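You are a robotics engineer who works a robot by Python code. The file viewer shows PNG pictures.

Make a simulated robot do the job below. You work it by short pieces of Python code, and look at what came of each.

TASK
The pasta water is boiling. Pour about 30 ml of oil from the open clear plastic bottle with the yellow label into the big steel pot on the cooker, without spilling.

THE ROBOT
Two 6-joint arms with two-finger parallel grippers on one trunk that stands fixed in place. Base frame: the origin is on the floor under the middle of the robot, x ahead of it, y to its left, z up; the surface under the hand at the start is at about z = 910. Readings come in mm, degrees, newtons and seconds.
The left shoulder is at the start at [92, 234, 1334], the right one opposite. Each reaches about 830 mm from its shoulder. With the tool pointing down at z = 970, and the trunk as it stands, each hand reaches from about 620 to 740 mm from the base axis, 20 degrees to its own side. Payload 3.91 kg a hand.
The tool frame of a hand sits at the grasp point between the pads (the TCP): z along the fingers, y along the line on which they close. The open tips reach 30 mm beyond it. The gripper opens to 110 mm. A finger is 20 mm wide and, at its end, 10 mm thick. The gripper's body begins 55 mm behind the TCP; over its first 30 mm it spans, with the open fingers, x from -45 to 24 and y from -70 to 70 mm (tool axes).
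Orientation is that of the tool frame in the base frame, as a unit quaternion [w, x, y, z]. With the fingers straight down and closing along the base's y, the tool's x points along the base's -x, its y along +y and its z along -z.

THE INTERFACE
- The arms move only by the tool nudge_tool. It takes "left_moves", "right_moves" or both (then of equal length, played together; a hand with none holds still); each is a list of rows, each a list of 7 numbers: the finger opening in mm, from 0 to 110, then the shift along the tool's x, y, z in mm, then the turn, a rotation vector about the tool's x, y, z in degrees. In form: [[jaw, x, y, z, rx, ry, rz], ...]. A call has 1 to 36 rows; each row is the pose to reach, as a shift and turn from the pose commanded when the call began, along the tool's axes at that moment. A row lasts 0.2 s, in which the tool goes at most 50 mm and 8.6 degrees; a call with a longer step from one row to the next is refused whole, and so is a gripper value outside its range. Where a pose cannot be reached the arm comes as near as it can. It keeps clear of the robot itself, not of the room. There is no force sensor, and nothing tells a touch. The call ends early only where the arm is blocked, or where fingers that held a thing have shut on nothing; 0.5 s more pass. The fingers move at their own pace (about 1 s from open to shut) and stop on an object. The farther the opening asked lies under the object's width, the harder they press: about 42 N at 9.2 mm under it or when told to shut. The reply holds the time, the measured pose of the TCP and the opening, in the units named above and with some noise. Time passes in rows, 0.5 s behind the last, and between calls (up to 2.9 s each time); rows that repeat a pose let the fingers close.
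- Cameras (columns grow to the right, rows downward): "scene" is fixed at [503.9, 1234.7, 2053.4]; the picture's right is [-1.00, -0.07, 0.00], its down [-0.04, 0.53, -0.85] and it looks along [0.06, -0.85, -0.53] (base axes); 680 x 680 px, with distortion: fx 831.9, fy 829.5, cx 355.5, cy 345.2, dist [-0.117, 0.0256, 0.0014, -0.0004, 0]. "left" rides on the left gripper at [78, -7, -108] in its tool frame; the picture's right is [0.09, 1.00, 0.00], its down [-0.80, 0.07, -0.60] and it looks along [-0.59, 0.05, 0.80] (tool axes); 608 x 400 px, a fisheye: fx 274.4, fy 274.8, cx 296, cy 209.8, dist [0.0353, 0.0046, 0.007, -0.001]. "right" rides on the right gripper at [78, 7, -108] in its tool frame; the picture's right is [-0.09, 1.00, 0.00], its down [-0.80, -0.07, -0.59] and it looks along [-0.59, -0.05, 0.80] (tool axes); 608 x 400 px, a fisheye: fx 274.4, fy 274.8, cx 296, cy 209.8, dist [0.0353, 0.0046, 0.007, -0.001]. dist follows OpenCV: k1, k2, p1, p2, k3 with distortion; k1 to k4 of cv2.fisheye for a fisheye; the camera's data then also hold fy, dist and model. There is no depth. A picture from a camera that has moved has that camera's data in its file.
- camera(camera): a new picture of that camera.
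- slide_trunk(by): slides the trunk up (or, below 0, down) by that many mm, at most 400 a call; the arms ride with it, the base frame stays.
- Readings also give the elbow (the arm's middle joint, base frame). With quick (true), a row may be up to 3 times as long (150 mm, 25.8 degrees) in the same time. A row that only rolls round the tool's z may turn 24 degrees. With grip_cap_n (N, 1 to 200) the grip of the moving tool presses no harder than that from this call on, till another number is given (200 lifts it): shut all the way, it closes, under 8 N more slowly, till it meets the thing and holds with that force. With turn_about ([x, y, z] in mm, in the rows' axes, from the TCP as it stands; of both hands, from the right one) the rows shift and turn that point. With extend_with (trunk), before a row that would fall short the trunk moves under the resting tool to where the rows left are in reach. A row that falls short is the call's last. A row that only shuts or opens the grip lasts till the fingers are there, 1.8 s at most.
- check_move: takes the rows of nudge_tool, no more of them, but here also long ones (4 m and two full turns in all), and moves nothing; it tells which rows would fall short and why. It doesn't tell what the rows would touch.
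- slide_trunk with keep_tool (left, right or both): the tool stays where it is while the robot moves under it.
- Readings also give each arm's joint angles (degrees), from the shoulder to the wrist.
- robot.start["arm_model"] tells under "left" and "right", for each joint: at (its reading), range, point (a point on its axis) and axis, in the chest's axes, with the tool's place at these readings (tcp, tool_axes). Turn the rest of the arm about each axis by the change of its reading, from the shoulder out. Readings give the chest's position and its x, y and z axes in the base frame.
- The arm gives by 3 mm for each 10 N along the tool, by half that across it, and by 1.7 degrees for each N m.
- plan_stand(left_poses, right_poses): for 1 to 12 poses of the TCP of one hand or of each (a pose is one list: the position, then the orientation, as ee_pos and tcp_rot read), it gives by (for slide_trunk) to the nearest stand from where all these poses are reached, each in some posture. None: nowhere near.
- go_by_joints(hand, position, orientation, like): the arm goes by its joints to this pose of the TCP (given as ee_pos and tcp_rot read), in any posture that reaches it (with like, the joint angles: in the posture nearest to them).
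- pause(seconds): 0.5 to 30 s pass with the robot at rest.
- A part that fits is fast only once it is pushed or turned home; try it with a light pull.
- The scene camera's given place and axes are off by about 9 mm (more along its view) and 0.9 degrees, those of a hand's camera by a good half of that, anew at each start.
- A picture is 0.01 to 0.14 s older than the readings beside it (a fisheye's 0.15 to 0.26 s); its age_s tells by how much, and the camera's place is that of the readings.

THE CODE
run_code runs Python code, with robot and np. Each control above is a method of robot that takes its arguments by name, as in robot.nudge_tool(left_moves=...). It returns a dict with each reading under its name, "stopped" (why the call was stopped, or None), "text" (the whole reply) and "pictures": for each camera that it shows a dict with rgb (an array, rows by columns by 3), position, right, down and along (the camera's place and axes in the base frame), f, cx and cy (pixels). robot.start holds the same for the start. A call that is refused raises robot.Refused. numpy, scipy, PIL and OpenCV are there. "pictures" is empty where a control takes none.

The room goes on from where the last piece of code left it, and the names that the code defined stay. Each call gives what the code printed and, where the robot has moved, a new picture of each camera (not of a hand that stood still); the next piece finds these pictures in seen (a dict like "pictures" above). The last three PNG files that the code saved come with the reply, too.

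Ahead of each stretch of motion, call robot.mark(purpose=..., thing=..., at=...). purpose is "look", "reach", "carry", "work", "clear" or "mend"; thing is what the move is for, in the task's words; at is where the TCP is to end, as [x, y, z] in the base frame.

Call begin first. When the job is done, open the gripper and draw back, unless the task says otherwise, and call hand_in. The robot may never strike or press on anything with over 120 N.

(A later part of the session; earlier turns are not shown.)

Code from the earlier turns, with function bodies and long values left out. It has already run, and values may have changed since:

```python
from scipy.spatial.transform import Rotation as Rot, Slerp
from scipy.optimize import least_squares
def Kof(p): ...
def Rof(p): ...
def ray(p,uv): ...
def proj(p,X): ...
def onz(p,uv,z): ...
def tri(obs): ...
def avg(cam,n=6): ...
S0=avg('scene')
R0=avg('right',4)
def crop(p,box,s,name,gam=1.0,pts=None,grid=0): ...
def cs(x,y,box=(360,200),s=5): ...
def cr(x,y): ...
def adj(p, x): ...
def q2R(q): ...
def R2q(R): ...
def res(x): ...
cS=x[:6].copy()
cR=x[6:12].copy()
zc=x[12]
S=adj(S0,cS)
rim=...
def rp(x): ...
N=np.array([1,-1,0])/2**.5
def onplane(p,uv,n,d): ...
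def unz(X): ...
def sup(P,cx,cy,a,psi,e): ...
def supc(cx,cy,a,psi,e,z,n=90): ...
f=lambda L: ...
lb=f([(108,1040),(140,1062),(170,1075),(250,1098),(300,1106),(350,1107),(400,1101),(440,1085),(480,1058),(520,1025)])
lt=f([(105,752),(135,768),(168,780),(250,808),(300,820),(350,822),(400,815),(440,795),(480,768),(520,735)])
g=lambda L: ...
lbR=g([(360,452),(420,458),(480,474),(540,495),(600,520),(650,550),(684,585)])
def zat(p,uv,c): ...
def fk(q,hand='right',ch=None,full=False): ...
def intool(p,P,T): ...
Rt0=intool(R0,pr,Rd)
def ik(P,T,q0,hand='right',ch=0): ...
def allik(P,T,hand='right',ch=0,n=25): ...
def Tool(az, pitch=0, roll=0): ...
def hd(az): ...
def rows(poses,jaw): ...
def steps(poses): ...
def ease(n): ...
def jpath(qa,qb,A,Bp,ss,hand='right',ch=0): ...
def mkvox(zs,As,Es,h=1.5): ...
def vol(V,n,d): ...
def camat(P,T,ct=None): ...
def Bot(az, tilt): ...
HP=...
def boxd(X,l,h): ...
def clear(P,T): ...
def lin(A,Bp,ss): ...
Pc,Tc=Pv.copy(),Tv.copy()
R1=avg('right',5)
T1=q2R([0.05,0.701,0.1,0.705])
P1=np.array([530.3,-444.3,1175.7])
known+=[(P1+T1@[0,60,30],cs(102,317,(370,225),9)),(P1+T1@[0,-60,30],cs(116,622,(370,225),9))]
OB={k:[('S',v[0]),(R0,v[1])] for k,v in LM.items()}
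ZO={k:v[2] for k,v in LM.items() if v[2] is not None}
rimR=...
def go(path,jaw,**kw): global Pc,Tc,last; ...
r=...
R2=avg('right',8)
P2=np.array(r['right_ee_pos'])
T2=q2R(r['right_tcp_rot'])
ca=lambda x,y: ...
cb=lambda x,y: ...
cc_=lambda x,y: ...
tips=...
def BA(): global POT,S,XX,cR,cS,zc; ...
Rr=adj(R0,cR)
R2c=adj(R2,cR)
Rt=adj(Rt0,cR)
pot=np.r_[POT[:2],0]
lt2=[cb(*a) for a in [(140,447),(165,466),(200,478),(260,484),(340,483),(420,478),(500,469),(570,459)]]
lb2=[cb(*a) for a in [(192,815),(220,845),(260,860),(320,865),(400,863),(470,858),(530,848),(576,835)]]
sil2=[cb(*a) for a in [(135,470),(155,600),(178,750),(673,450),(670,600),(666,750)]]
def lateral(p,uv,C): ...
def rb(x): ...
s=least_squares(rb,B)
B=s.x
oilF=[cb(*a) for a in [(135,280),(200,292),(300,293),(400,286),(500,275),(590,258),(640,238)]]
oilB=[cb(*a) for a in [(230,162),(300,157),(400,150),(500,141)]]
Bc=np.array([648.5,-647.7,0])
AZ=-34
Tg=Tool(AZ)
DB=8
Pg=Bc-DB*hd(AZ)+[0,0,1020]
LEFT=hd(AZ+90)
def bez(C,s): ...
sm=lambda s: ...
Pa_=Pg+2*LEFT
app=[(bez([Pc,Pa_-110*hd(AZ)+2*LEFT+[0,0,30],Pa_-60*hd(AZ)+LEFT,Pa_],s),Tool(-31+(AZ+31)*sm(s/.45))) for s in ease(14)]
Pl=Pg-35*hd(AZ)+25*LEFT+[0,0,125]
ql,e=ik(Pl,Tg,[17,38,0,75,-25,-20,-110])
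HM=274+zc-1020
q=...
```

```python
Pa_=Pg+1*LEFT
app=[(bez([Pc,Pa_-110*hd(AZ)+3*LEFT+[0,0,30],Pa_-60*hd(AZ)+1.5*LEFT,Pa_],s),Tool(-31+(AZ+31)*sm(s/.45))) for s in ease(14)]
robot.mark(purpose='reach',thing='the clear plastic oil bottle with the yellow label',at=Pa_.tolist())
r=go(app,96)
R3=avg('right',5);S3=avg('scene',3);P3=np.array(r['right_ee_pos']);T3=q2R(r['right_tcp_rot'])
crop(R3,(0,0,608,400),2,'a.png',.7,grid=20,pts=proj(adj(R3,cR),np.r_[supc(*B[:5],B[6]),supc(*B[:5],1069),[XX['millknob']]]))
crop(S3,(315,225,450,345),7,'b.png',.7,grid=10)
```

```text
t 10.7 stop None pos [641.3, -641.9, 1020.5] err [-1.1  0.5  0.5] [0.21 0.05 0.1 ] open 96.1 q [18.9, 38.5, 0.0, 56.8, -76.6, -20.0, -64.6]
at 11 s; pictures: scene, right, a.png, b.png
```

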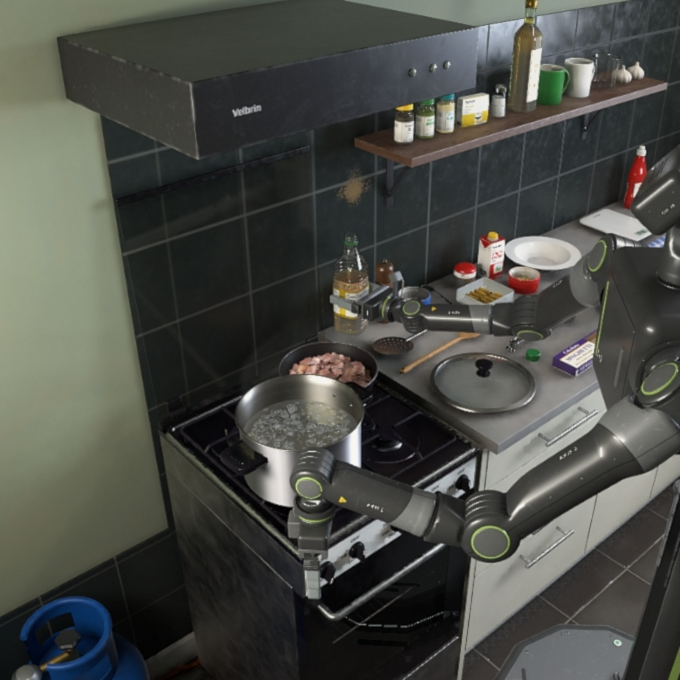

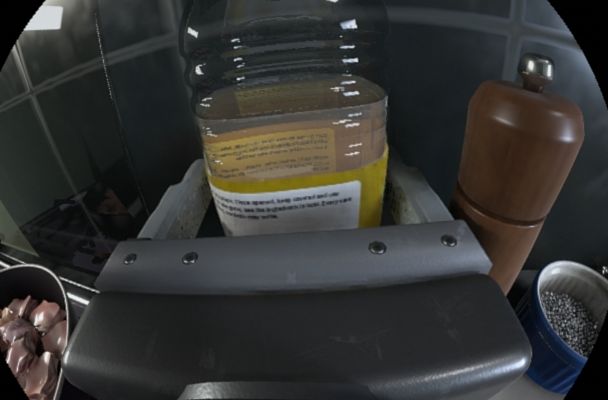

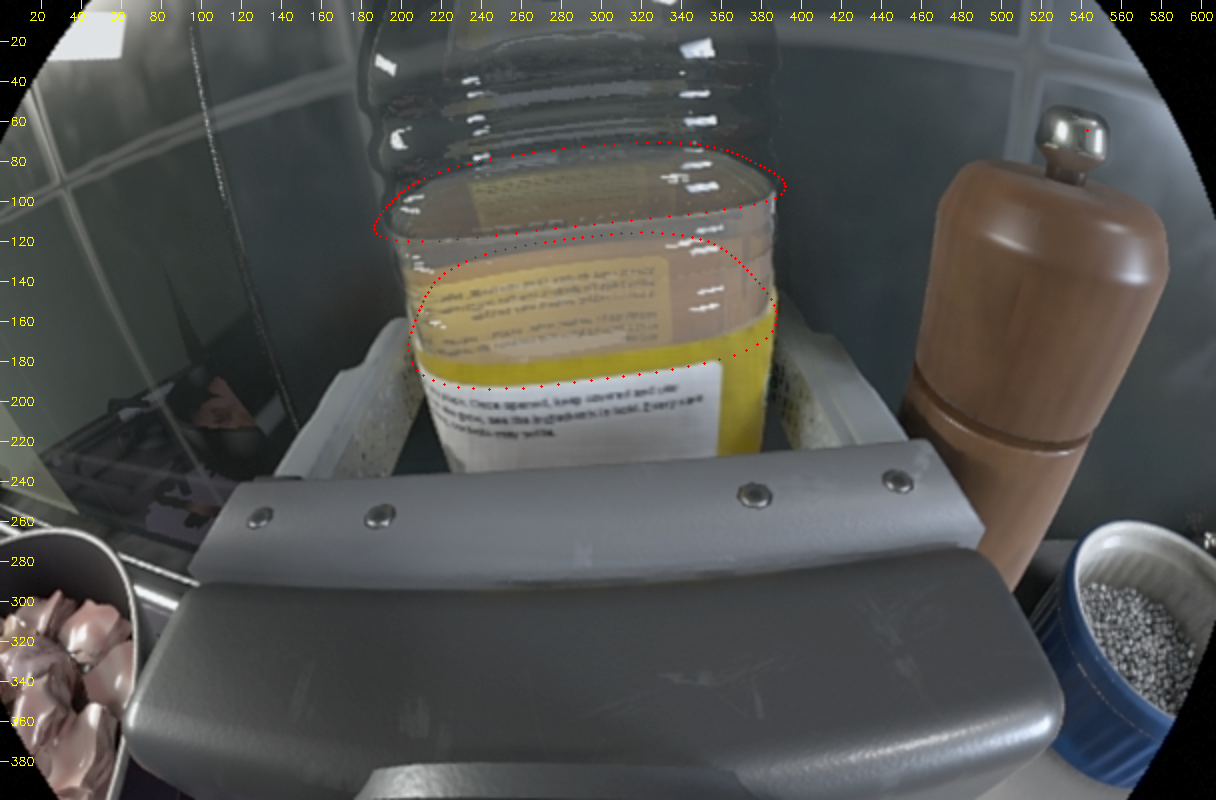

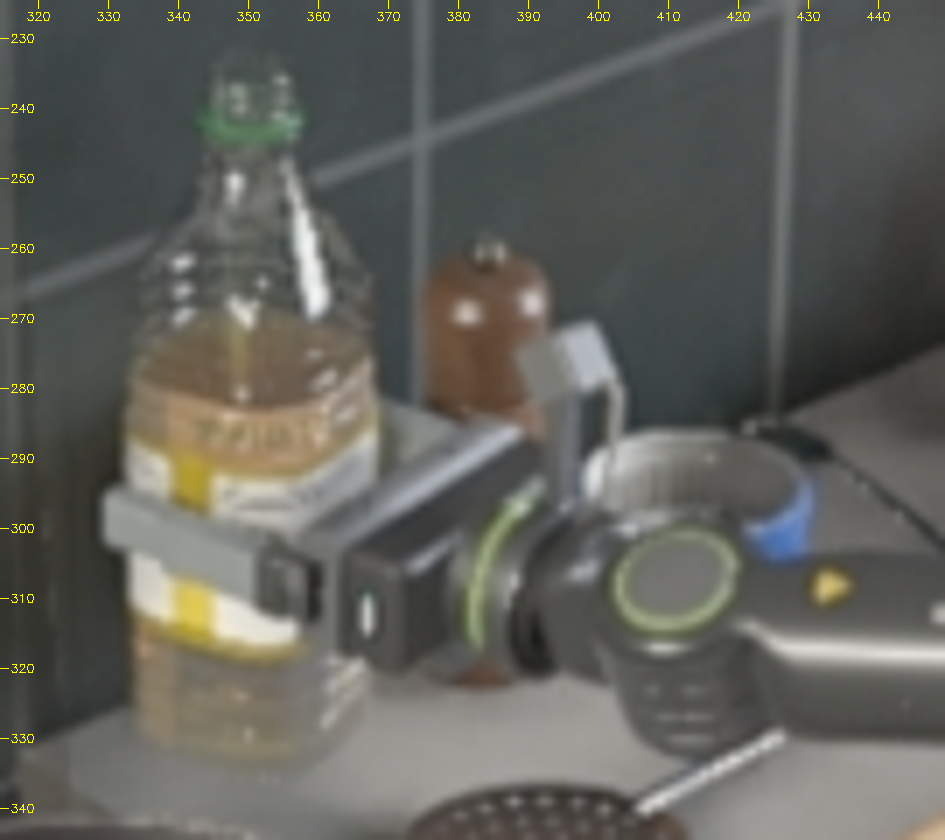

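```python
robot.mark(purpose='reach',thing='the clear plastic oil bottle with the yellow label',at=Pc.tolist())
r=go([(Pc,Tc)],0,grip_cap_n=22)
R4=avg('right',5);S4=avg('scene',3);P4=np.array(r['right_ee_pos']);T4=q2R(r['right_tcp_rot'])
crop(R4,(160,0,420,250),5,'a.png',.7,grid=10)
Pgr,Tgr=Pc.copy(),Tc.copy();qg=np.array(r['right_joint angles'])
```

```text
t 12.5 stop None pos [640.5, -644.2, 1020.6] err [-1.9 -1.8  0.6] [ 0.23 -0.18  0.03] open 76.6 q [18.9, 38.5, 0.0, 57.0, -75.4, -20.0, -65.8]
at 13 s; pictures: scene, right, a.png
```

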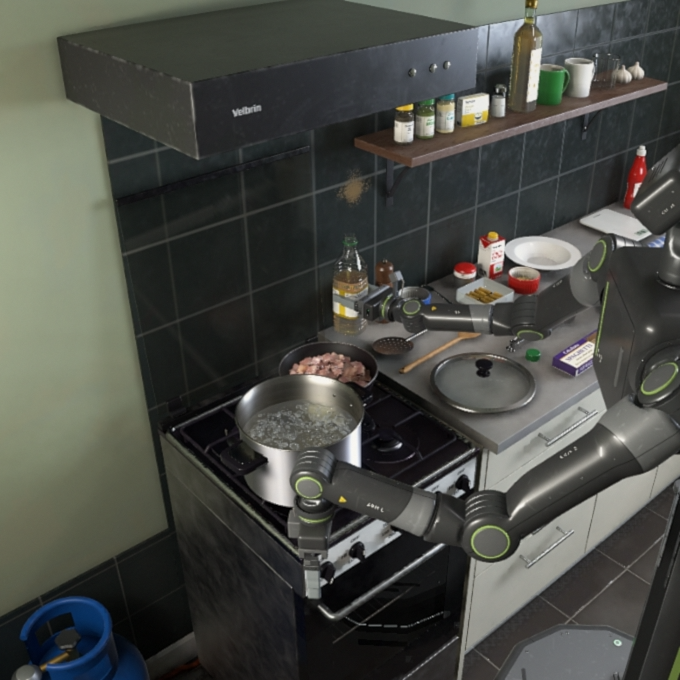

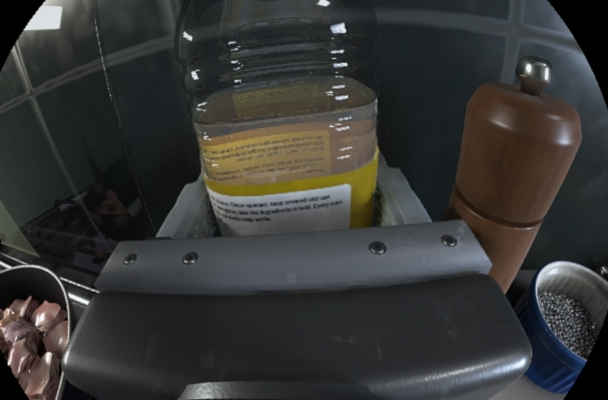

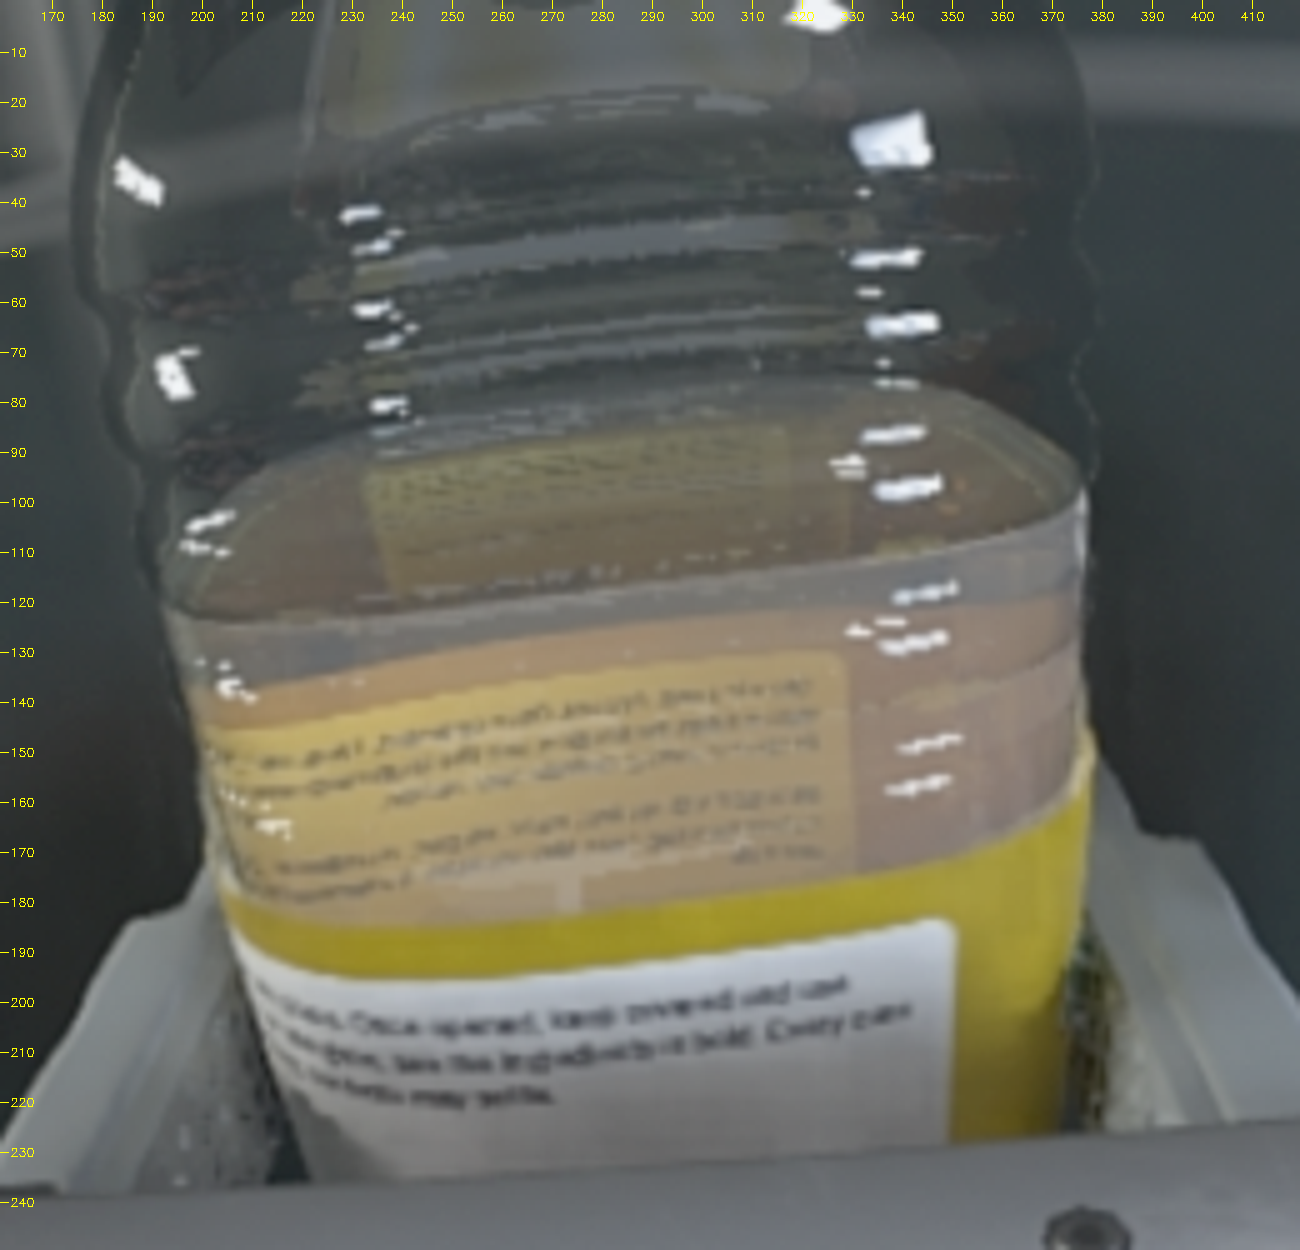

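```python
R3c=adj(R3,cR);R4c=adj(R4,cR)
ob=[(S,[cs(x,y,(150,320),3) for x,y in [(386,150),(420,98),(520,66),(620,80),(675,120),(682,160)]]),(R2c,[cc_(*a) for a in [(290,432),(200,445),(120,495),(60,570),(32,650),(45,700),(110,742)]]),(R3c,[cc_(*a) for a in [(0,540),(60,530),(110,555),(135,610),(138,670)]])]
s=least_squares(lambda x:np.concatenate([np.hypot(*(onz(c,u,x[3])[:,:2]-x[:2]).T)-x[2] for c,u in ob]),[680,-400,115,960]);print('pan',s.x,abs(s.fun).max());PAN=s.x
AZP=18
def pourpose(tilt,off=50,zm=None):
    Tb=Bot(AZP,tilt)
    if zm is None: zm=1140+max(0,78-tilt)*3.2
    return pot-off*hd(AZP+90)+[0,0,zm]-HM*Tb[:,0]-DB*Tb[:,2],Tb
def botpts(P,T):
    zz=np.array([0,40,80,120,160,185,205,225,244,274]);rr=np.array([40,42,42,42,42,41,35,23,15,15]);t=np.linspace(0,2*np.pi,16,endpoint=False)
    return P+np.array([[z-(274-HM),r*np.cos(a),DB+r*np.sin(a)] for z,r in zip(np.linspace(0,274,40),np.interp(np.linspace(0,274,40),zz,rr)) for a in t])@T.T
def cyl(X,c):return round(float(np.hypot(np.maximum(0,np.hypot(*(X[:,:2]-c[:2]).T)-c[2]),np.maximum(0,X[:,2]-c[3])).min()))
def clr(P,T):
    X=np.r_[botpts(P,T),P+HP@T.T]
    return dict(pot=cyl(X,POT),pan=cyl(X,PAN),wall=round(960-(X@N).max()),mill=cyl(X,[564,-700,23,1090]),low=round(X[:,2].min()),shelf=round(boxd(unz(X),[-1000,765,1362],[-53,961,1700])))
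def ang(T):return np.round([np.degrees(np.arctan2(T[1,2],T[0,2])),-np.degrees(np.arcsin(T[2,2])),np.degrees(np.arctan2(T[2,1],T[2,0]))],1)
Pl=Pgr-22*hd(AZ)+45*LEFT+[0,0,100];Tl=Tool(-28,-3,-2);ql,e=ik(Pl,Tl,[17,38,0,75,-40,-20,-100]);print(ql)
E=pourpose(50,off=60);qe,e=ik(*E,[32,19,0,72,-117,20,-100]);print(qe)
for s in np.linspace(0,1,9):
    q=ql+(qe-ql)*s;P,T=fk(q);print(q.round(0),P.round(0),ang(T),clr(P,T))
for n in (8,9,10,11,12,16):
    path=[(Pl,Tl)]+jpath(ql,qe,(Pl,Tl),E,np.arange(1,n+1)/n)+[pourpose(82)]
    q5=ql[5]+(qe[5]-ql[5])*np.arange(n)/n
    print(n,abs(q5).min().round(1),robot.check_move(right_moves=rows(path,0))['text'])
```

```text
pan [ 682.961 -374.558  114.219  968.66 ] 4.844315715788667
[  16.712   42.683    0.      77.083  -40.742  -23.57  -101.716]
[  31.893   16.984    0.      75.442 -121.585   22.023  -88.913]
[  17.   43.    0.   77.  -41.  -24. -102.] [ 649. -593. 1120.] [-28.  -3.   2.] {'pot': 303, 'pan': 84, 'wall': 28, 'mill': 46, 'low': 1006, 'shelf': 115}
[  19.   39.    0.   77.  -51.  -18. -100.] [ 670. -552. 1131.] [-21.8  -7.2   6.9] {'pot': 272, 'pan': 64, 'wall': 31, 'mill': 79, 'low': 1015, 'shelf': 151}
[ 21.  36.   0.  77. -61. -12. -99.] [ 688. -509. 1138.] [-15.1 -10.1  12.6] {'pot': 236, 'pan': 55, 'wall': 39, 'mill': 118, 'low': 1021, 'shelf': 181}
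[ 22.  33.   0.  76. -71.  -6. -97.] [ 705. -464. 1143.] [ -8.3 -11.7  18.8] {'pot': 200, 'pan': 58, 'wall': 52, 'mill': 151, 'low': 1026, 'shelf': 207}
[ 24.  30.   0.  76. -81.  -1. -95.] [ 719. -418. 1145.] [ -1.6 -11.9  25.3] {'pot': 160, 'pan': 60, 'wall': 67, 'mill': 186, 'low': 1029, 'shelf': 239}
[ 26.  27.   0.  76. -91.   5. -94.] [ 731. -372. 1143.] [  4.7 -10.6  31.9] {'pot': 121, 'pan': 61, 'wall': 84, 'mill': 224, 'low': 1030, 'shelf': 262}
[  28.   23.    0.   76. -101.   11.  -92.] [ 741. -329. 1139.] [10.2 -8.1 38.2] {'pot': 84, 'pan': 60, 'wall': 103, 'mill': 263, 'low': 1029, 'shelf': 289}
[  30.   20.    0.   76. -111.   16.  -91.] [ 749. -287. 1133.] [14.7 -4.5 44.3] {'pot': 49, 'pan': 57, 'wall': 122, 'mill': 303, 'low': 1026, 'shelf': 320}
[  32.   17.    0.   75. -122.   22.  -89.] [ 756. -249. 1125.] [18.  0. 50.] {'pot': 17, 'pan': 55, 'wall': 140, 'mill': 341, 'low': 1023, 'shelf': 350}
8 0.8 right hand would fall short: row 6, 7, 8, 9 (row 6: the arm can't take that pose from this posture; short by 44.0 mm and 8.0 degrees; another posture of the arm reaches the last pose; with extend_with the robot looks for a place from which the rows are in reach)
9 1.8 right hand would fall short: row 6, 7, 8 (row 6: the arm can't take that pose from this posture; short by 18.0 mm and 3.0 degrees; another posture of the arm reaches the last pose; with extend_with the robot looks for a place from which the rows are in reach)
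10 0.8 every row is in reach
11 1.3 right hand would fall short: row 7, 8, 9, 10, 11, 12, 13 (row 7: the arm can't take that pose from this posture; short by 10.0 mm and 2.0 degrees; another posture of the arm reaches the last pose; with extend_with the robot looks for a place from which the rows are in reach)
12 0.8 right hand would fall short: row 8 (row 8: the arm can't take that pose from this posture; short by 28.0 mm and 5.0 degrees; another posture of the arm reaches the last pose; with extend_with the robot looks for a place from which the rows are in reach)
16 0.8 right hand would fall short: row 10, 11, 12 (row 10: the arm can't take that pose from this posture; short by 20.0 mm and 4.0 degrees; another posture of the arm reaches the last pose; with extend_with the robot looks for a place from which the rows are in reach)
at 13 s; pictures: scene
```

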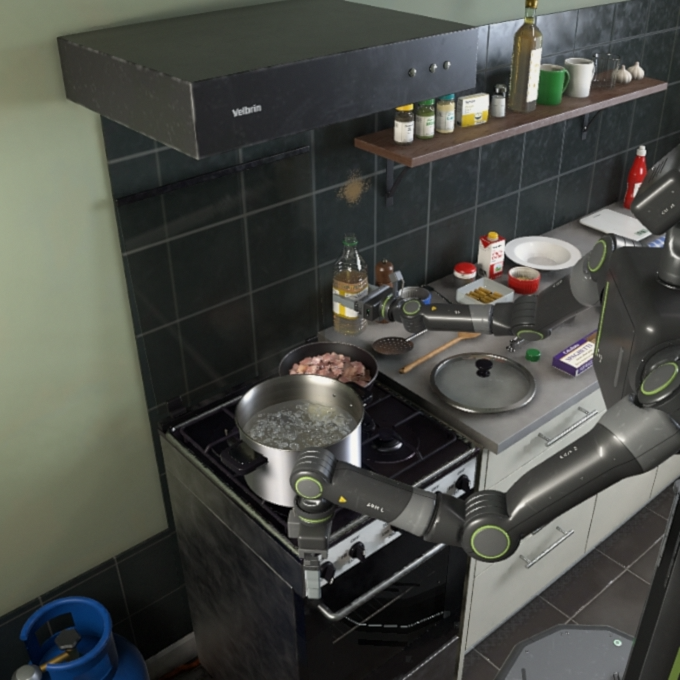

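```python
Pl=Pgr-30*hd(AZ)+50*LEFT+[0,0,115];Tl=Tool(-30,0,0);ql,e=ik(Pl,Tl,[17,38,0,75,-40,-20,-100]);print(ql)
def pourpose(tilt):
    Tb=Bot(AZP,tilt);zm=np.interp(tilt,[40,50,60,70,78,90],[1272,1247,1212,1172,1140,1140]);off=np.interp(tilt,[40,70],[85,45])
    return pot-off*hd(AZP+90)+[0,0,zm]-HM*Tb[:,0]-DB*Tb[:,2],Tb
E=pourpose(45);qe,e=ik(*E,[32,19,0,72,-117,20,-100]);print(qe)
for s in np.linspace(0,1,7):
    q=ql+(qe-ql)*s;P,T=fk(q);print(q.round(0),P.round(0),ang(T),clr(P,T))
for t in (50,60,65,70,75,78,80,83):
    q,e=ik(*pourpose(t),q);print(t,q.round(0),pourpose(t)[0].round(0),clr(*pourpose(t)))
lift=[(bez([Pgr,Pgr-14*hd(AZ)+[0,0,45],Pgr-28*hd(AZ)+12*LEFT+[0,0,95],Pl],s),Tool(AZ+4*sm(s))) for s in ease(11)]
c=robot.check_move(right_moves=rows(lift,0));print(c['text'],steps(lift).max(0))
if 'short' not in c['text']:
    robot.mark(purpose='carry',thing='the oil bottle to the big steel pot',at=Pl.tolist())
    r=go(lift,0)
```

```text
[  16.768   43.474    0.      82.586  -28.394  -30.821 -111.561]
[  33.081   18.716    0.      76.634 -124.031   23.724  -79.454]
[  17.   43.    0.   83.  -28.  -31. -112.] [ 646. -584. 1135.] [-30.  -0.   0.] {'pot': 291, 'pan': 82, 'wall': 41, 'mill': 60, 'low': 1023, 'shelf': 106}
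[  19.   39.    0.   82.  -44.  -22. -106.] [ 672. -537. 1161.] [-22.4  -8.9   5.2] {'pot': 257, 'pan': 82, 'wall': 39, 'mill': 99, 'low': 1045, 'shelf': 144}
[  22.   35.    0.   81.  -60.  -13. -101.] [ 695. -481. 1177.] [-13.  -14.5  12.5] {'pot': 219, 'pan': 92, 'wall': 49, 'mill': 147, 'low': 1060, 'shelf': 175}
[ 25.  31.   0.  80. -76.  -4. -96.] [ 715. -420. 1183.] [ -2.7 -16.2  21.3] {'pot': 177, 'pan': 99, 'wall': 67, 'mill': 191, 'low': 1067, 'shelf': 216}
[ 28.  27.   0.  79. -92.   6. -90.] [ 732. -360. 1178.] [  6.7 -13.9  30.3] {'pot': 129, 'pan': 96, 'wall': 91, 'mill': 240, 'low': 1064, 'shelf': 249}
[  30.   23.    0.   78. -108.   15.  -85.] [ 746. -305. 1164.] [13.9 -8.1 38.2] {'pot': 81, 'pan': 85, 'wall': 115, 'mill': 289, 'low': 1054, 'shelf': 291}
[  33.   19.    0.   77. -124.   24.  -79.] [ 758. -258. 1145.] [18.  0. 45.] {'pot': 37, 'pan': 69, 'wall': 137, 'mill': 335, 'low': 1037, 'shelf': 337}
50 [  33.   19.    0.   76. -123.   23.  -86.] [ 759. -260. 1143.] {'pot': 37, 'pan': 72, 'wall': 130, 'mill': 336, 'low': 1040, 'shelf': 335}
60 [  33.   19.    0.   74. -118.   22. -101.] [ 760. -263. 1131.] {'pot': 34, 'pan': 72, 'wall': 121, 'mill': 338, 'low': 1040, 'shelf': 335}
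65 [  32.   19.    0.   73. -116.   22. -108.] [ 760. -263. 1123.] {'pot': 35, 'pan': 71, 'wall': 119, 'mill': 341, 'low': 1040, 'shelf': 337}
70 [  32.   18.    0.   72. -114.   21. -116.] [ 760. -262. 1117.] {'pot': 28, 'pan': 67, 'wall': 119, 'mill': 345, 'low': 1035, 'shelf': 340}
75 [  32.   18.    0.   71. -110.   21. -125.] [ 761. -266. 1110.] {'pot': 18, 'pan': 62, 'wall': 114, 'mill': 345, 'low': 1031, 'shelf': 341}
78 [  32.   18.    0.   70. -108.   20. -130.] [ 762. -268. 1106.] {'pot': 12, 'pan': 60, 'wall': 111, 'mill': 345, 'low': 1028, 'shelf': 342}
80 [  32.   19.    0.   71. -110.   21. -130.] [ 762. -269. 1112.] {'pot': 15, 'pan': 66, 'wall': 110, 'mill': 348, 'low': 1035, 'shelf': 338}
83 [  33.   19.    0.   72. -112.   21. -130.] [ 762. -270. 1120.] {'pot': 20, 'pan': 77, 'wall': 109, 'mill': 351, 'low': 1045, 'shelf': 333}
every row is in reach [22.738  0.993]
t 15.2 stop None pos [646.8, -582.3, 1134.7] err [ 1.3  1.9 -0.3] [-0.18 -0.28  0.09] open 76.7 q [16.1, 43.8, 0.0, 84.6, -28.0, -32.4, -111.8]
at 15 s; pictures: scene, right
```

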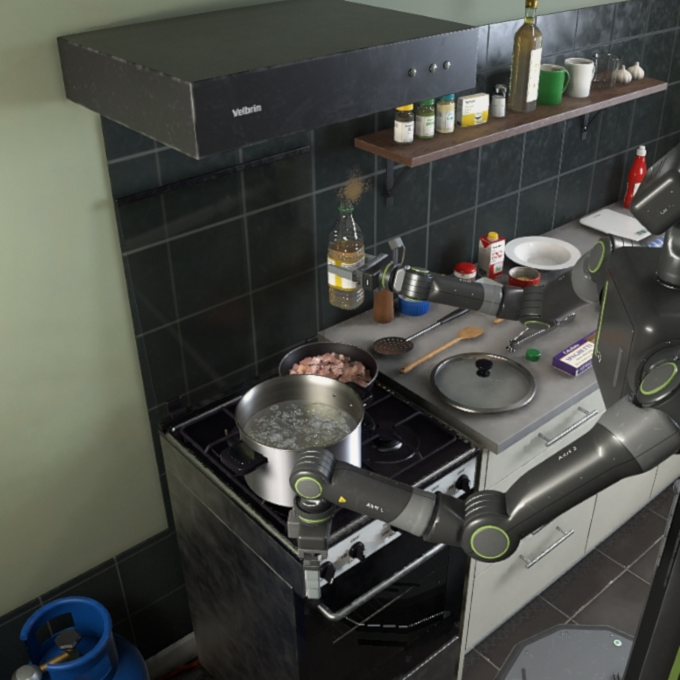

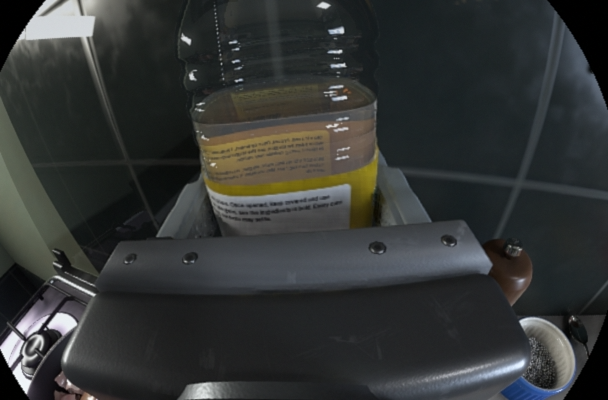

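```python
S5=avg('scene',4);R5=avg('right',6);P5=np.array(r['right_ee_pos']);T5=q2R(r['right_tcp_rot']);R5c=adj(R5,cR)
crop(R5,(160,0,420,250),5,'a.png',.7,grid=10)
crop(S5,(315,190,415,320),8,'b.png',.7,grid=10,pts=proj(S,[P5+T5@[HM-18.4,0,DB],P5+T5@[HM,0,DB]]))
```

```text
at 15 s; pictures: a.png, b.png
```

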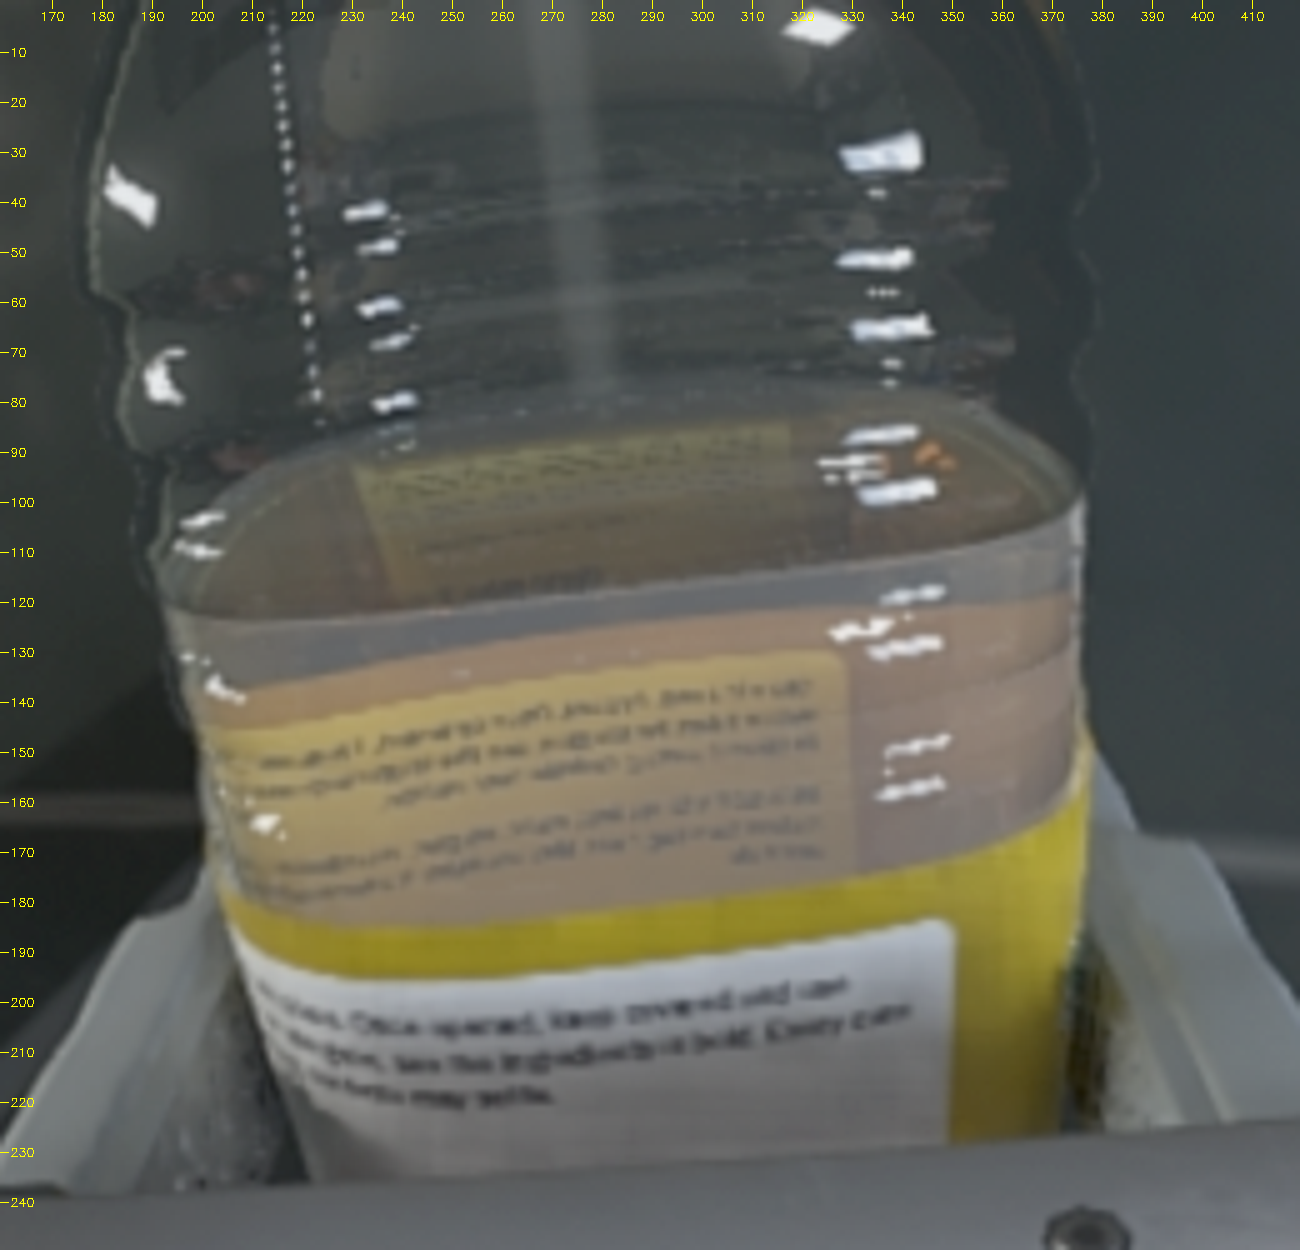

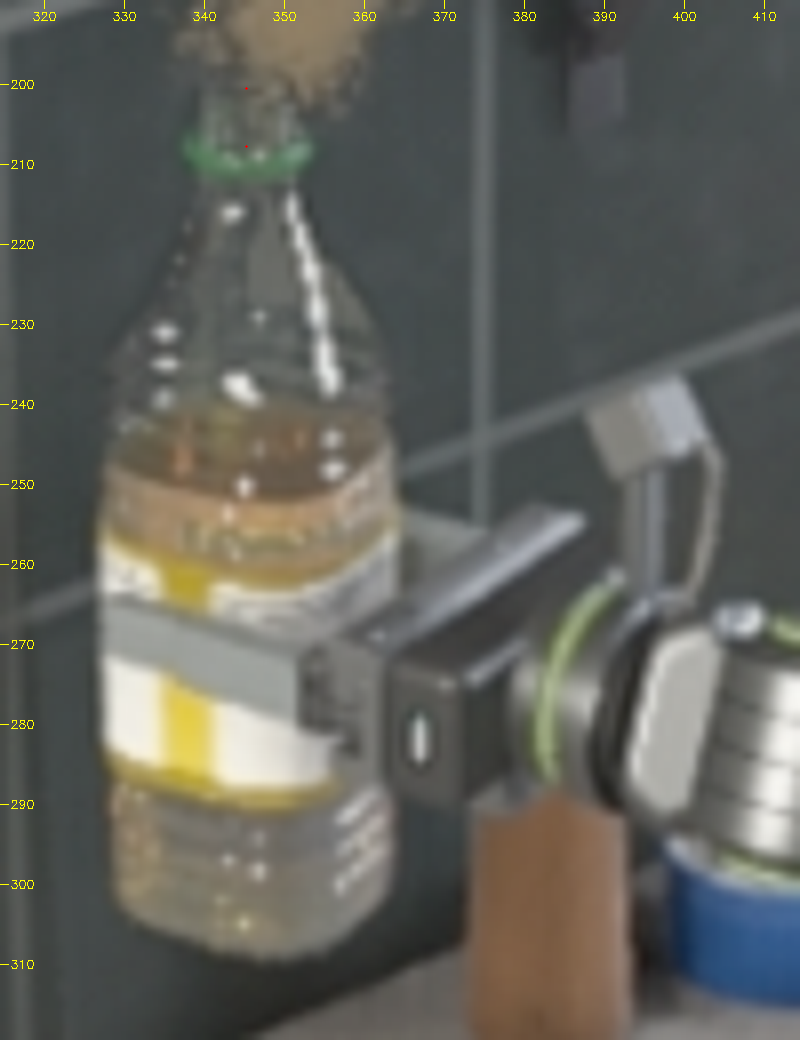

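```python
ce=lambda x,y:cs(x,y,(160,0),5)
oil5=[ce(*a) for a in [(165,603),(200,617),(270,621),(400,611),(520,599),(650,587),(800,571),(920,554),(1000,536),(1060,510),(1082,485),(1050,445),(1000,412),(940,386),(800,373),(650,387),(520,403),(400,420),(320,442),(250,478),(190,530)]]
Cax=P5+T5@[0,0,DB+.6]
def ro(x):
    return np.r_[sup(onz(R5c,oil5,x[5]),*x[:5]),(np.r_[x[:2]-Cax[:2],0]@T5[:,2])*3]
s=least_squares(ro,[Cax[0],Cax[1],39,-26,3.2,1183]);print(s.x,s.fun,'in tool',T5.T@(np.r_[s.x[:2],s.x[5]]-P5));O5=s.x
lab5=[ce(*a) for a in [(232,925),(270,957),(330,975),(420,980),(540,975),(660,965),(780,948),(880,930),(940,920)]]
sil5=[ce(*a) for a in [(218,890),(250,1000),(310,1175),(1096,760),(1083,900)]]
def rl(x):
    C=supc(*x[:6],360)
    return np.r_[sup(onz(R5c,lab5,x[5]),*x[:5]),[lateral(R5c,u,C).min() for u in sil5[:3]],[lateral(R5c,u,C).max() for u in sil5[3:]],(np.r_[x[:2]-Cax[:2],0]@T5[:,2])*3]
s=least_squares(rl,[Cax[0],Cax[1],40,-26,3.2,1155]);print(s.x,s.fun,'in tool',T5.T@(np.r_[s.x[:2],s.x[5]]-P5))
z0=P5[2]-(1020.6-zc)
for nm,L in (('left',[(112,10),(85,110),(72,210),(80,290),(105,330),(103,410),(140,475),(135,560),(165,640),(178,720),(205,800)]),('right',[(1052,10),(1085,100),(1097,175),(1075,235),(1098,320),(1073,380),(1098,455),(1085,520),(1088,600),(1083,690),(1096,760)])):
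    print(nm,[(round(float(zat(R5c,ce(*a),O5)[2]-z0)),round(float(lateral(R5c,ce(*a),O5)),1)) for a in L])
```

```text
[ 654.476 -586.175   38.472  -26.46     3.213 1181.984] [-0.715 -0.302  0.102  0.266  0.696  1.294  1.133  0.476 -0.325 -1.048 -0.796 -0.79  -0.818  0.13   2.575 -0.208 -0.962  1.121  0.259 -1.2   -0.89  -0.051] in tool [47.324 -0.586  8.354]
[ 654.432 -586.282   39.7    -25.648    3.03  1154.244] [-0.017  0.067  0.065 -0.177 -0.073  0.301 -0.028 -0.283  0.173 -0.017  0.127 -0.13  -0.101  0.107 -0.001] in tool [19.584 -0.426  8.505]
left [(204, 34.9), (197, 38.2), (189, 40.6), (183, 41.2), (179, 40.0), (173, 41.5), (167, 39.8), (161, 41.8), (153, 41.1), (146, 41.8), (138, 41.3)]
right [(196, -38.5), (189, -40.8), (183, -41.6), (178, -39.9), (172, -41.7), (166, -39.8), (160, -41.9), (155, -41.0), (148, -41.5), (139, -41.5), (133, -43.0)]
at 15 s; pictures: none, as the robot has not moved
```

```python
ZS=[0,2,10,183,194,203.5,214,225,235,244,248,274];AS=[1,33,38.4,38.4,36.6,32.8,27.2,21.9,17.1,13.5,11.8,11.8];ES=[3.1,3.1,3.1,3.1,2.9,2.7,2.5,2.3,2.1,2,2,2]
V=mkvox(ZS,AS,ES);v0=vol(V,np.array([0,0,1.]),159.8);print(V[1].sum(),v0,v0-vol(V,np.array([0,0,1.]),158.8))
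for th in range(72,86,1):
    n=np.array([0,-np.sin(np.radians(th)),np.cos(np.radians(th))]);d=n@[0,11.8,274];print(th,round(vol(V,n,d)-v0),round(vol(V,n,d+1)-vol(V,n,d),1),end='; ')
E=pourpose(45);qe,e=ik(*E,[32,19,0,72,-117,20,-100]);print(qe)
robot.mark(purpose='carry',thing='the oil bottle to the big steel pot',at=E[0].tolist())
r=robot.go_by_joints(hand='right',position=E[0].tolist(),orientation=R2q(E[1]),like=qe.tolist());print(r['text'])
Pc,Tc=E[0].copy(),E[1].copy();print(Pc,ang(q2R(r['right_tcp_rot'])))
```

```text
1129.0250717750127 825.2843786555493 5.247693784642365
72 204 8.0; 73 190 8.7; 74 173 9.4; 75 155 10.2; 76 134 11.2; 77 109 12.3; 78 80 13.5; 79 45 15.0; 80 4 16.3; 81 -40 17.0; 82 -87 17.3; 83 -134 17.5; 84 -182 17.5; 85 -230 17.5; [  33.081   18.716    0.      76.634 -124.031   23.724  -79.454]
Traceback (most recent call last):
  File "code29", line 7, in <module>
    r=robot.go_by_joints(hand='right',position=E[0].tolist(),orientation=R2q(E[1]),like=qe.tolist());print(r['text'])
Refused: it found no way there; nothing moved
at 15 s; pictures: scene
```

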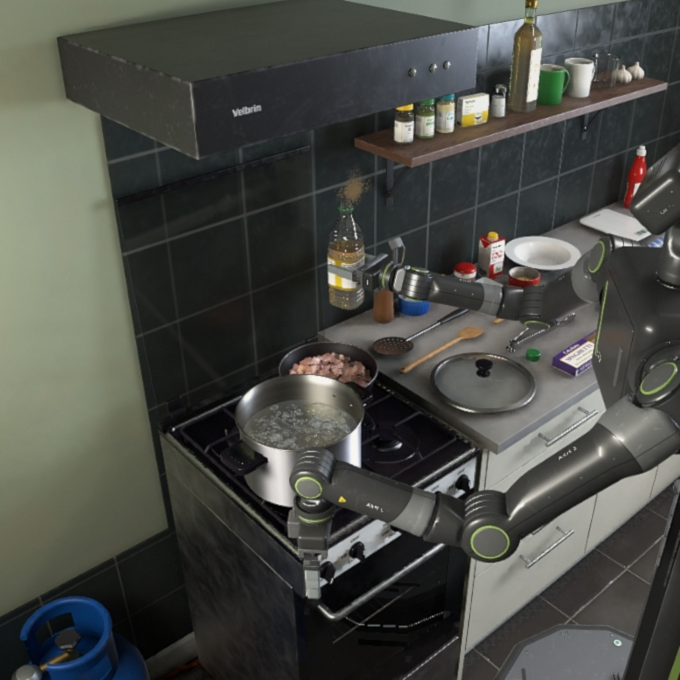

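```python
obs=[([-8.9,62.4,0,116.5,-15.9,-17.5,-115.4],P1,T1),([-7.2,46.9,0,104.6,-39.9,-40.1,-94.7],P2,T2),([18.9,38.5,0,56.8,-76.6,-20,-64.6],P3,T3),([16.1,43.8,0,84.6,-28,-32.4,-111.8],P5,T5)]
for q,P,T in obs:
    p,t=fk(q);print((P-p).round(1),Rot.from_matrix(T@t.T).as_rotvec(degrees=True).round(2))
ql=np.array(obs[-1][0]);dP=Pc-fk(ql)[0];qe,e=ik(E[0]-dP,E[1],qe);print(dP,qe)
def cross(qa,qb,ss,q4m=-76,dp=0,flat=7):
    out=[];Q=[]
    for s in ss:
        q=qa+(qb-qa)*s;sm_=q[4]+q[6];end=qa if q[5]*qa[5]>0 else qb
        w=np.clip((abs(q[5])-flat)/(abs(end[5])-flat),0,1);w=w*w*(2-w)
        q[4]=q4m+(end[4]-q4m)*w;q[6]=sm_-q[4];P,T=fk(q);Q.append(q)
        Tn=Rot.from_rotvec(np.radians(dp)*(1-w)*np.array([0,1,0])).as_matrix()@T
        out.append((P+dP+190*(Tn[:,2]-T[:,2]),Tn))
    return out,np.array(Q)
import re
def short(t):return 'ok' if 'every row' in t else re.sub(r'; another.*','',t)[28:]
for n in (13,18):
  for dp in (-1.5,-1,-.5,0,.5,1,1.5):
    path,Q=cross(ql,qe,np.arange(1,n+1)/n,dp=dp)
    print(n,dp,abs(Q[:,5]).min().round(1),steps(path).max(0).round(1),short(robot.check_move(right_moves=rows(path+[pourpose(82)],0))['text']))
```

```text
[ 1.8 -1.4 -2.7] [ 0.11  0.18 -0.04]
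[ 3.4 -2.3 -2.6] [0.01 0.16 0.16]
[ 3.1 -1.  -4.2] [0.1  0.3  0.06]
[ 5.9 -1.4 -5.6] [0.34 0.41 0.12]
[ 4.636 -3.318 -5.298] [  32.621   18.563    0.      78.695 -127.161   24.603  -76.178]
13 -1.5 1.7 [30.8  6.9]  row 8, 9, 10, 11, 12, 13, 14 (row 8: joint 4 at its end (1 is at the shoulder); short by 9.0 mm and 3.0 degrees
13 -1 1.7 [30.7  6.8]  row 8, 9, 10, 11, 12, 13, 14 (row 8: joint 4 at its end (1 is at the shoulder); short by 9.0 mm and 3.0 degrees
13 -0.5 1.7 [30.6  6.8]  row 8, 9, 10 (row 8: the arm can't take that pose from this posture; short by 26.0 mm and 5.0 degrees
13 0 1.7 [30.5  6.7]  row 8, 9, 10 (row 8: the arm can't take that pose from this posture; short by 24.0 mm and 5.0 degrees
13 0.5 1.7 [30.5  6.6] ok
13 1 1.7 [30.4  6.6] ok
13 1.5 1.7 [30.3  6.5] ok
18 -1.5 0.7 [22.3  5. ]  row 11, 12, 13, 14, 15, 16, 17, 18 (row 11: joint 4 at its end (1 is at the shoulder); short by 11.0 mm and 3.0 degrees
18 -1 0.7 [22.2  5. ]  row 11, 12, 13, 14, 15, 16, 17, 18 (row 11: joint 4 at its end (1 is at the shoulder); short by 11.0 mm and 3.0 degrees
18 -0.5 0.7 [22.2  4.9]  row 11, 12, 13, 14, 15, 16, 17 (row 11: joint 4 at its end (1 is at the shoulder); short by 11.0 mm and 3.0 degrees
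18 0 0.7 [22.1  4.9]  row 11, 12, 13, 14, 15, 16 (row 11: the arm can't take that pose from this posture; short by 20.0 mm and 4.0 degrees
18 0.5 0.7 [22.   4.8] ok
18 1 0.7 [22.   4.8] ok
18 1.5 0.7 [21.9  4.7] ok
at 15 s; pictures: scene
```

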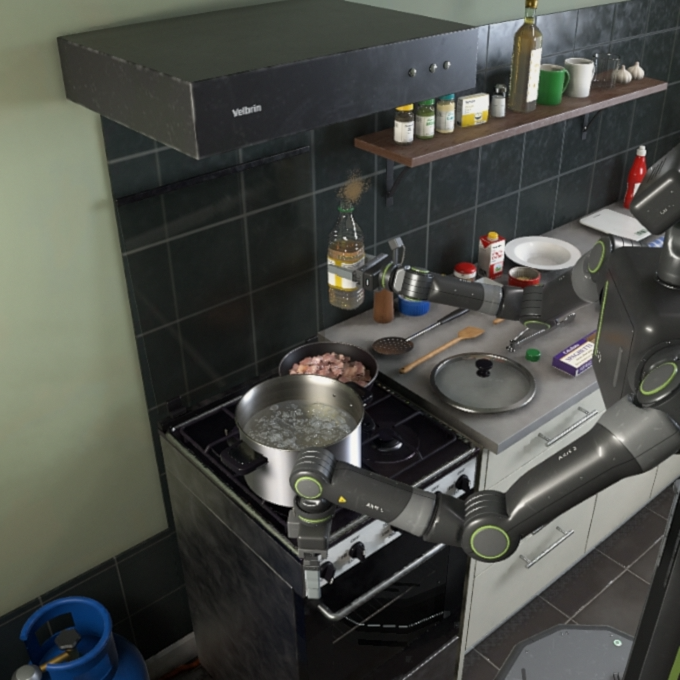

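```python
def trap(n,a=.3):
    t=np.linspace(0,1,2001);v=sm(t/a)*sm((1-t)/a)+.04;s=np.cumsum(v);s=(s-s[0])/(s[-1]-s[0]);return np.interp(np.arange(1,n+1)/n,t,s)
for n in (19,22):
  for dp in (0,.25,.5,1,1.5,2,2.5,3,4):
    path,Q=cross(ql,qe,trap(n),dp=dp)
    print(n,dp,abs(Q[:,5]).min().round(1),steps(path).max(0).round(1),short(robot.check_move(right_moves=rows(path+[pourpose(82)],0))['text']))
```

```text
19 0 1.8 [29.1  5.9]  row 11, 12, 13, 14 (row 11: the arm can't take that pose from this posture; short by 24.0 mm and 4.0 degrees
19 0.25 1.8 [29.1  5.9]  row 11 (row 11: the arm can't take that pose from this posture; short by 17.0 mm and 3.0 degrees
19 0.5 1.8 [29.   5.9] ok
19 1 1.8 [29.   5.9] ok
19 1.5 1.8 [29.   5.8]  row 11 (row 11: the arm can't take that pose from this posture; short by 26.0 mm and 5.0 degrees
19 2 1.8 [29.   5.8]  row 11 (row 11: joint 6 at its end (1 is at the shoulder); short by 10.0 mm and 3.0 degrees
19 2.5 1.8 [29.   5.7]  row 11, 12, 13, 14, 15, 16, 17, 18, 19, 20 (row 11: joint 6 at its end (1 is at the shoulder); short by 10.0 mm and 4.0 degrees
19 3 1.8 [29.   5.7]  row 11, 12, 13, 14, 15, 16, 17, 18, 19, 20 (row 11: joint 6 at its end (1 is at the shoulder); short by 10.0 mm and 4.0 degrees
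19 4 1.8 [29.   5.7]  row 11, 12, 13 (row 11: joint 6 at its end (1 is at the shoulder); short by 19.0 mm and 5.0 degrees
22 0 0.2 [25.3  5.1]  row 12, 13, 14 (row 12: the arm can't take that pose from this posture; short by 6.0 mm and 1.0 degrees
22 0.25 0.2 [25.2  5.1] ok
22 0.5 0.2 [25.2  5.1] ok
22 1 0.2 [25.2  5. ] ok
22 1.5 0.2 [25.1  5. ]  row 12 (row 12: the arm can't take that pose from this posture; short by 8.0 mm and 1.0 degrees
22 2 0.2 [25.1  5. ]  row 12, 13, 14, 15, 16, 17, 18, 19, 20, 21, 22, 23 (row 12: the arm can't take that pose from this posture; short by 9.0 mm and 2.0 degrees
22 2.5 0.2 [25.1  5. ]  row 13, 14 (row 13: joint 6 at its end (1 is at the shoulder); short by 25.0 mm and 5.0 degrees
22 3 0.2 [25.1  4.9]  row 13, 14, 15, 16, 17, 18, 19, 20, 21, 22, 23 (row 13: joint 6 at its end (1 is at the shoulder); short by 25.0 mm and 6.0 degrees
22 4 0.2 [25.1  4.9]  row 13, 14, 15 (row 13: joint 6 at its end (1 is at the shoulder); short by 25.0 mm and 6.0 degrees
at 15 s; pictures: scene
```

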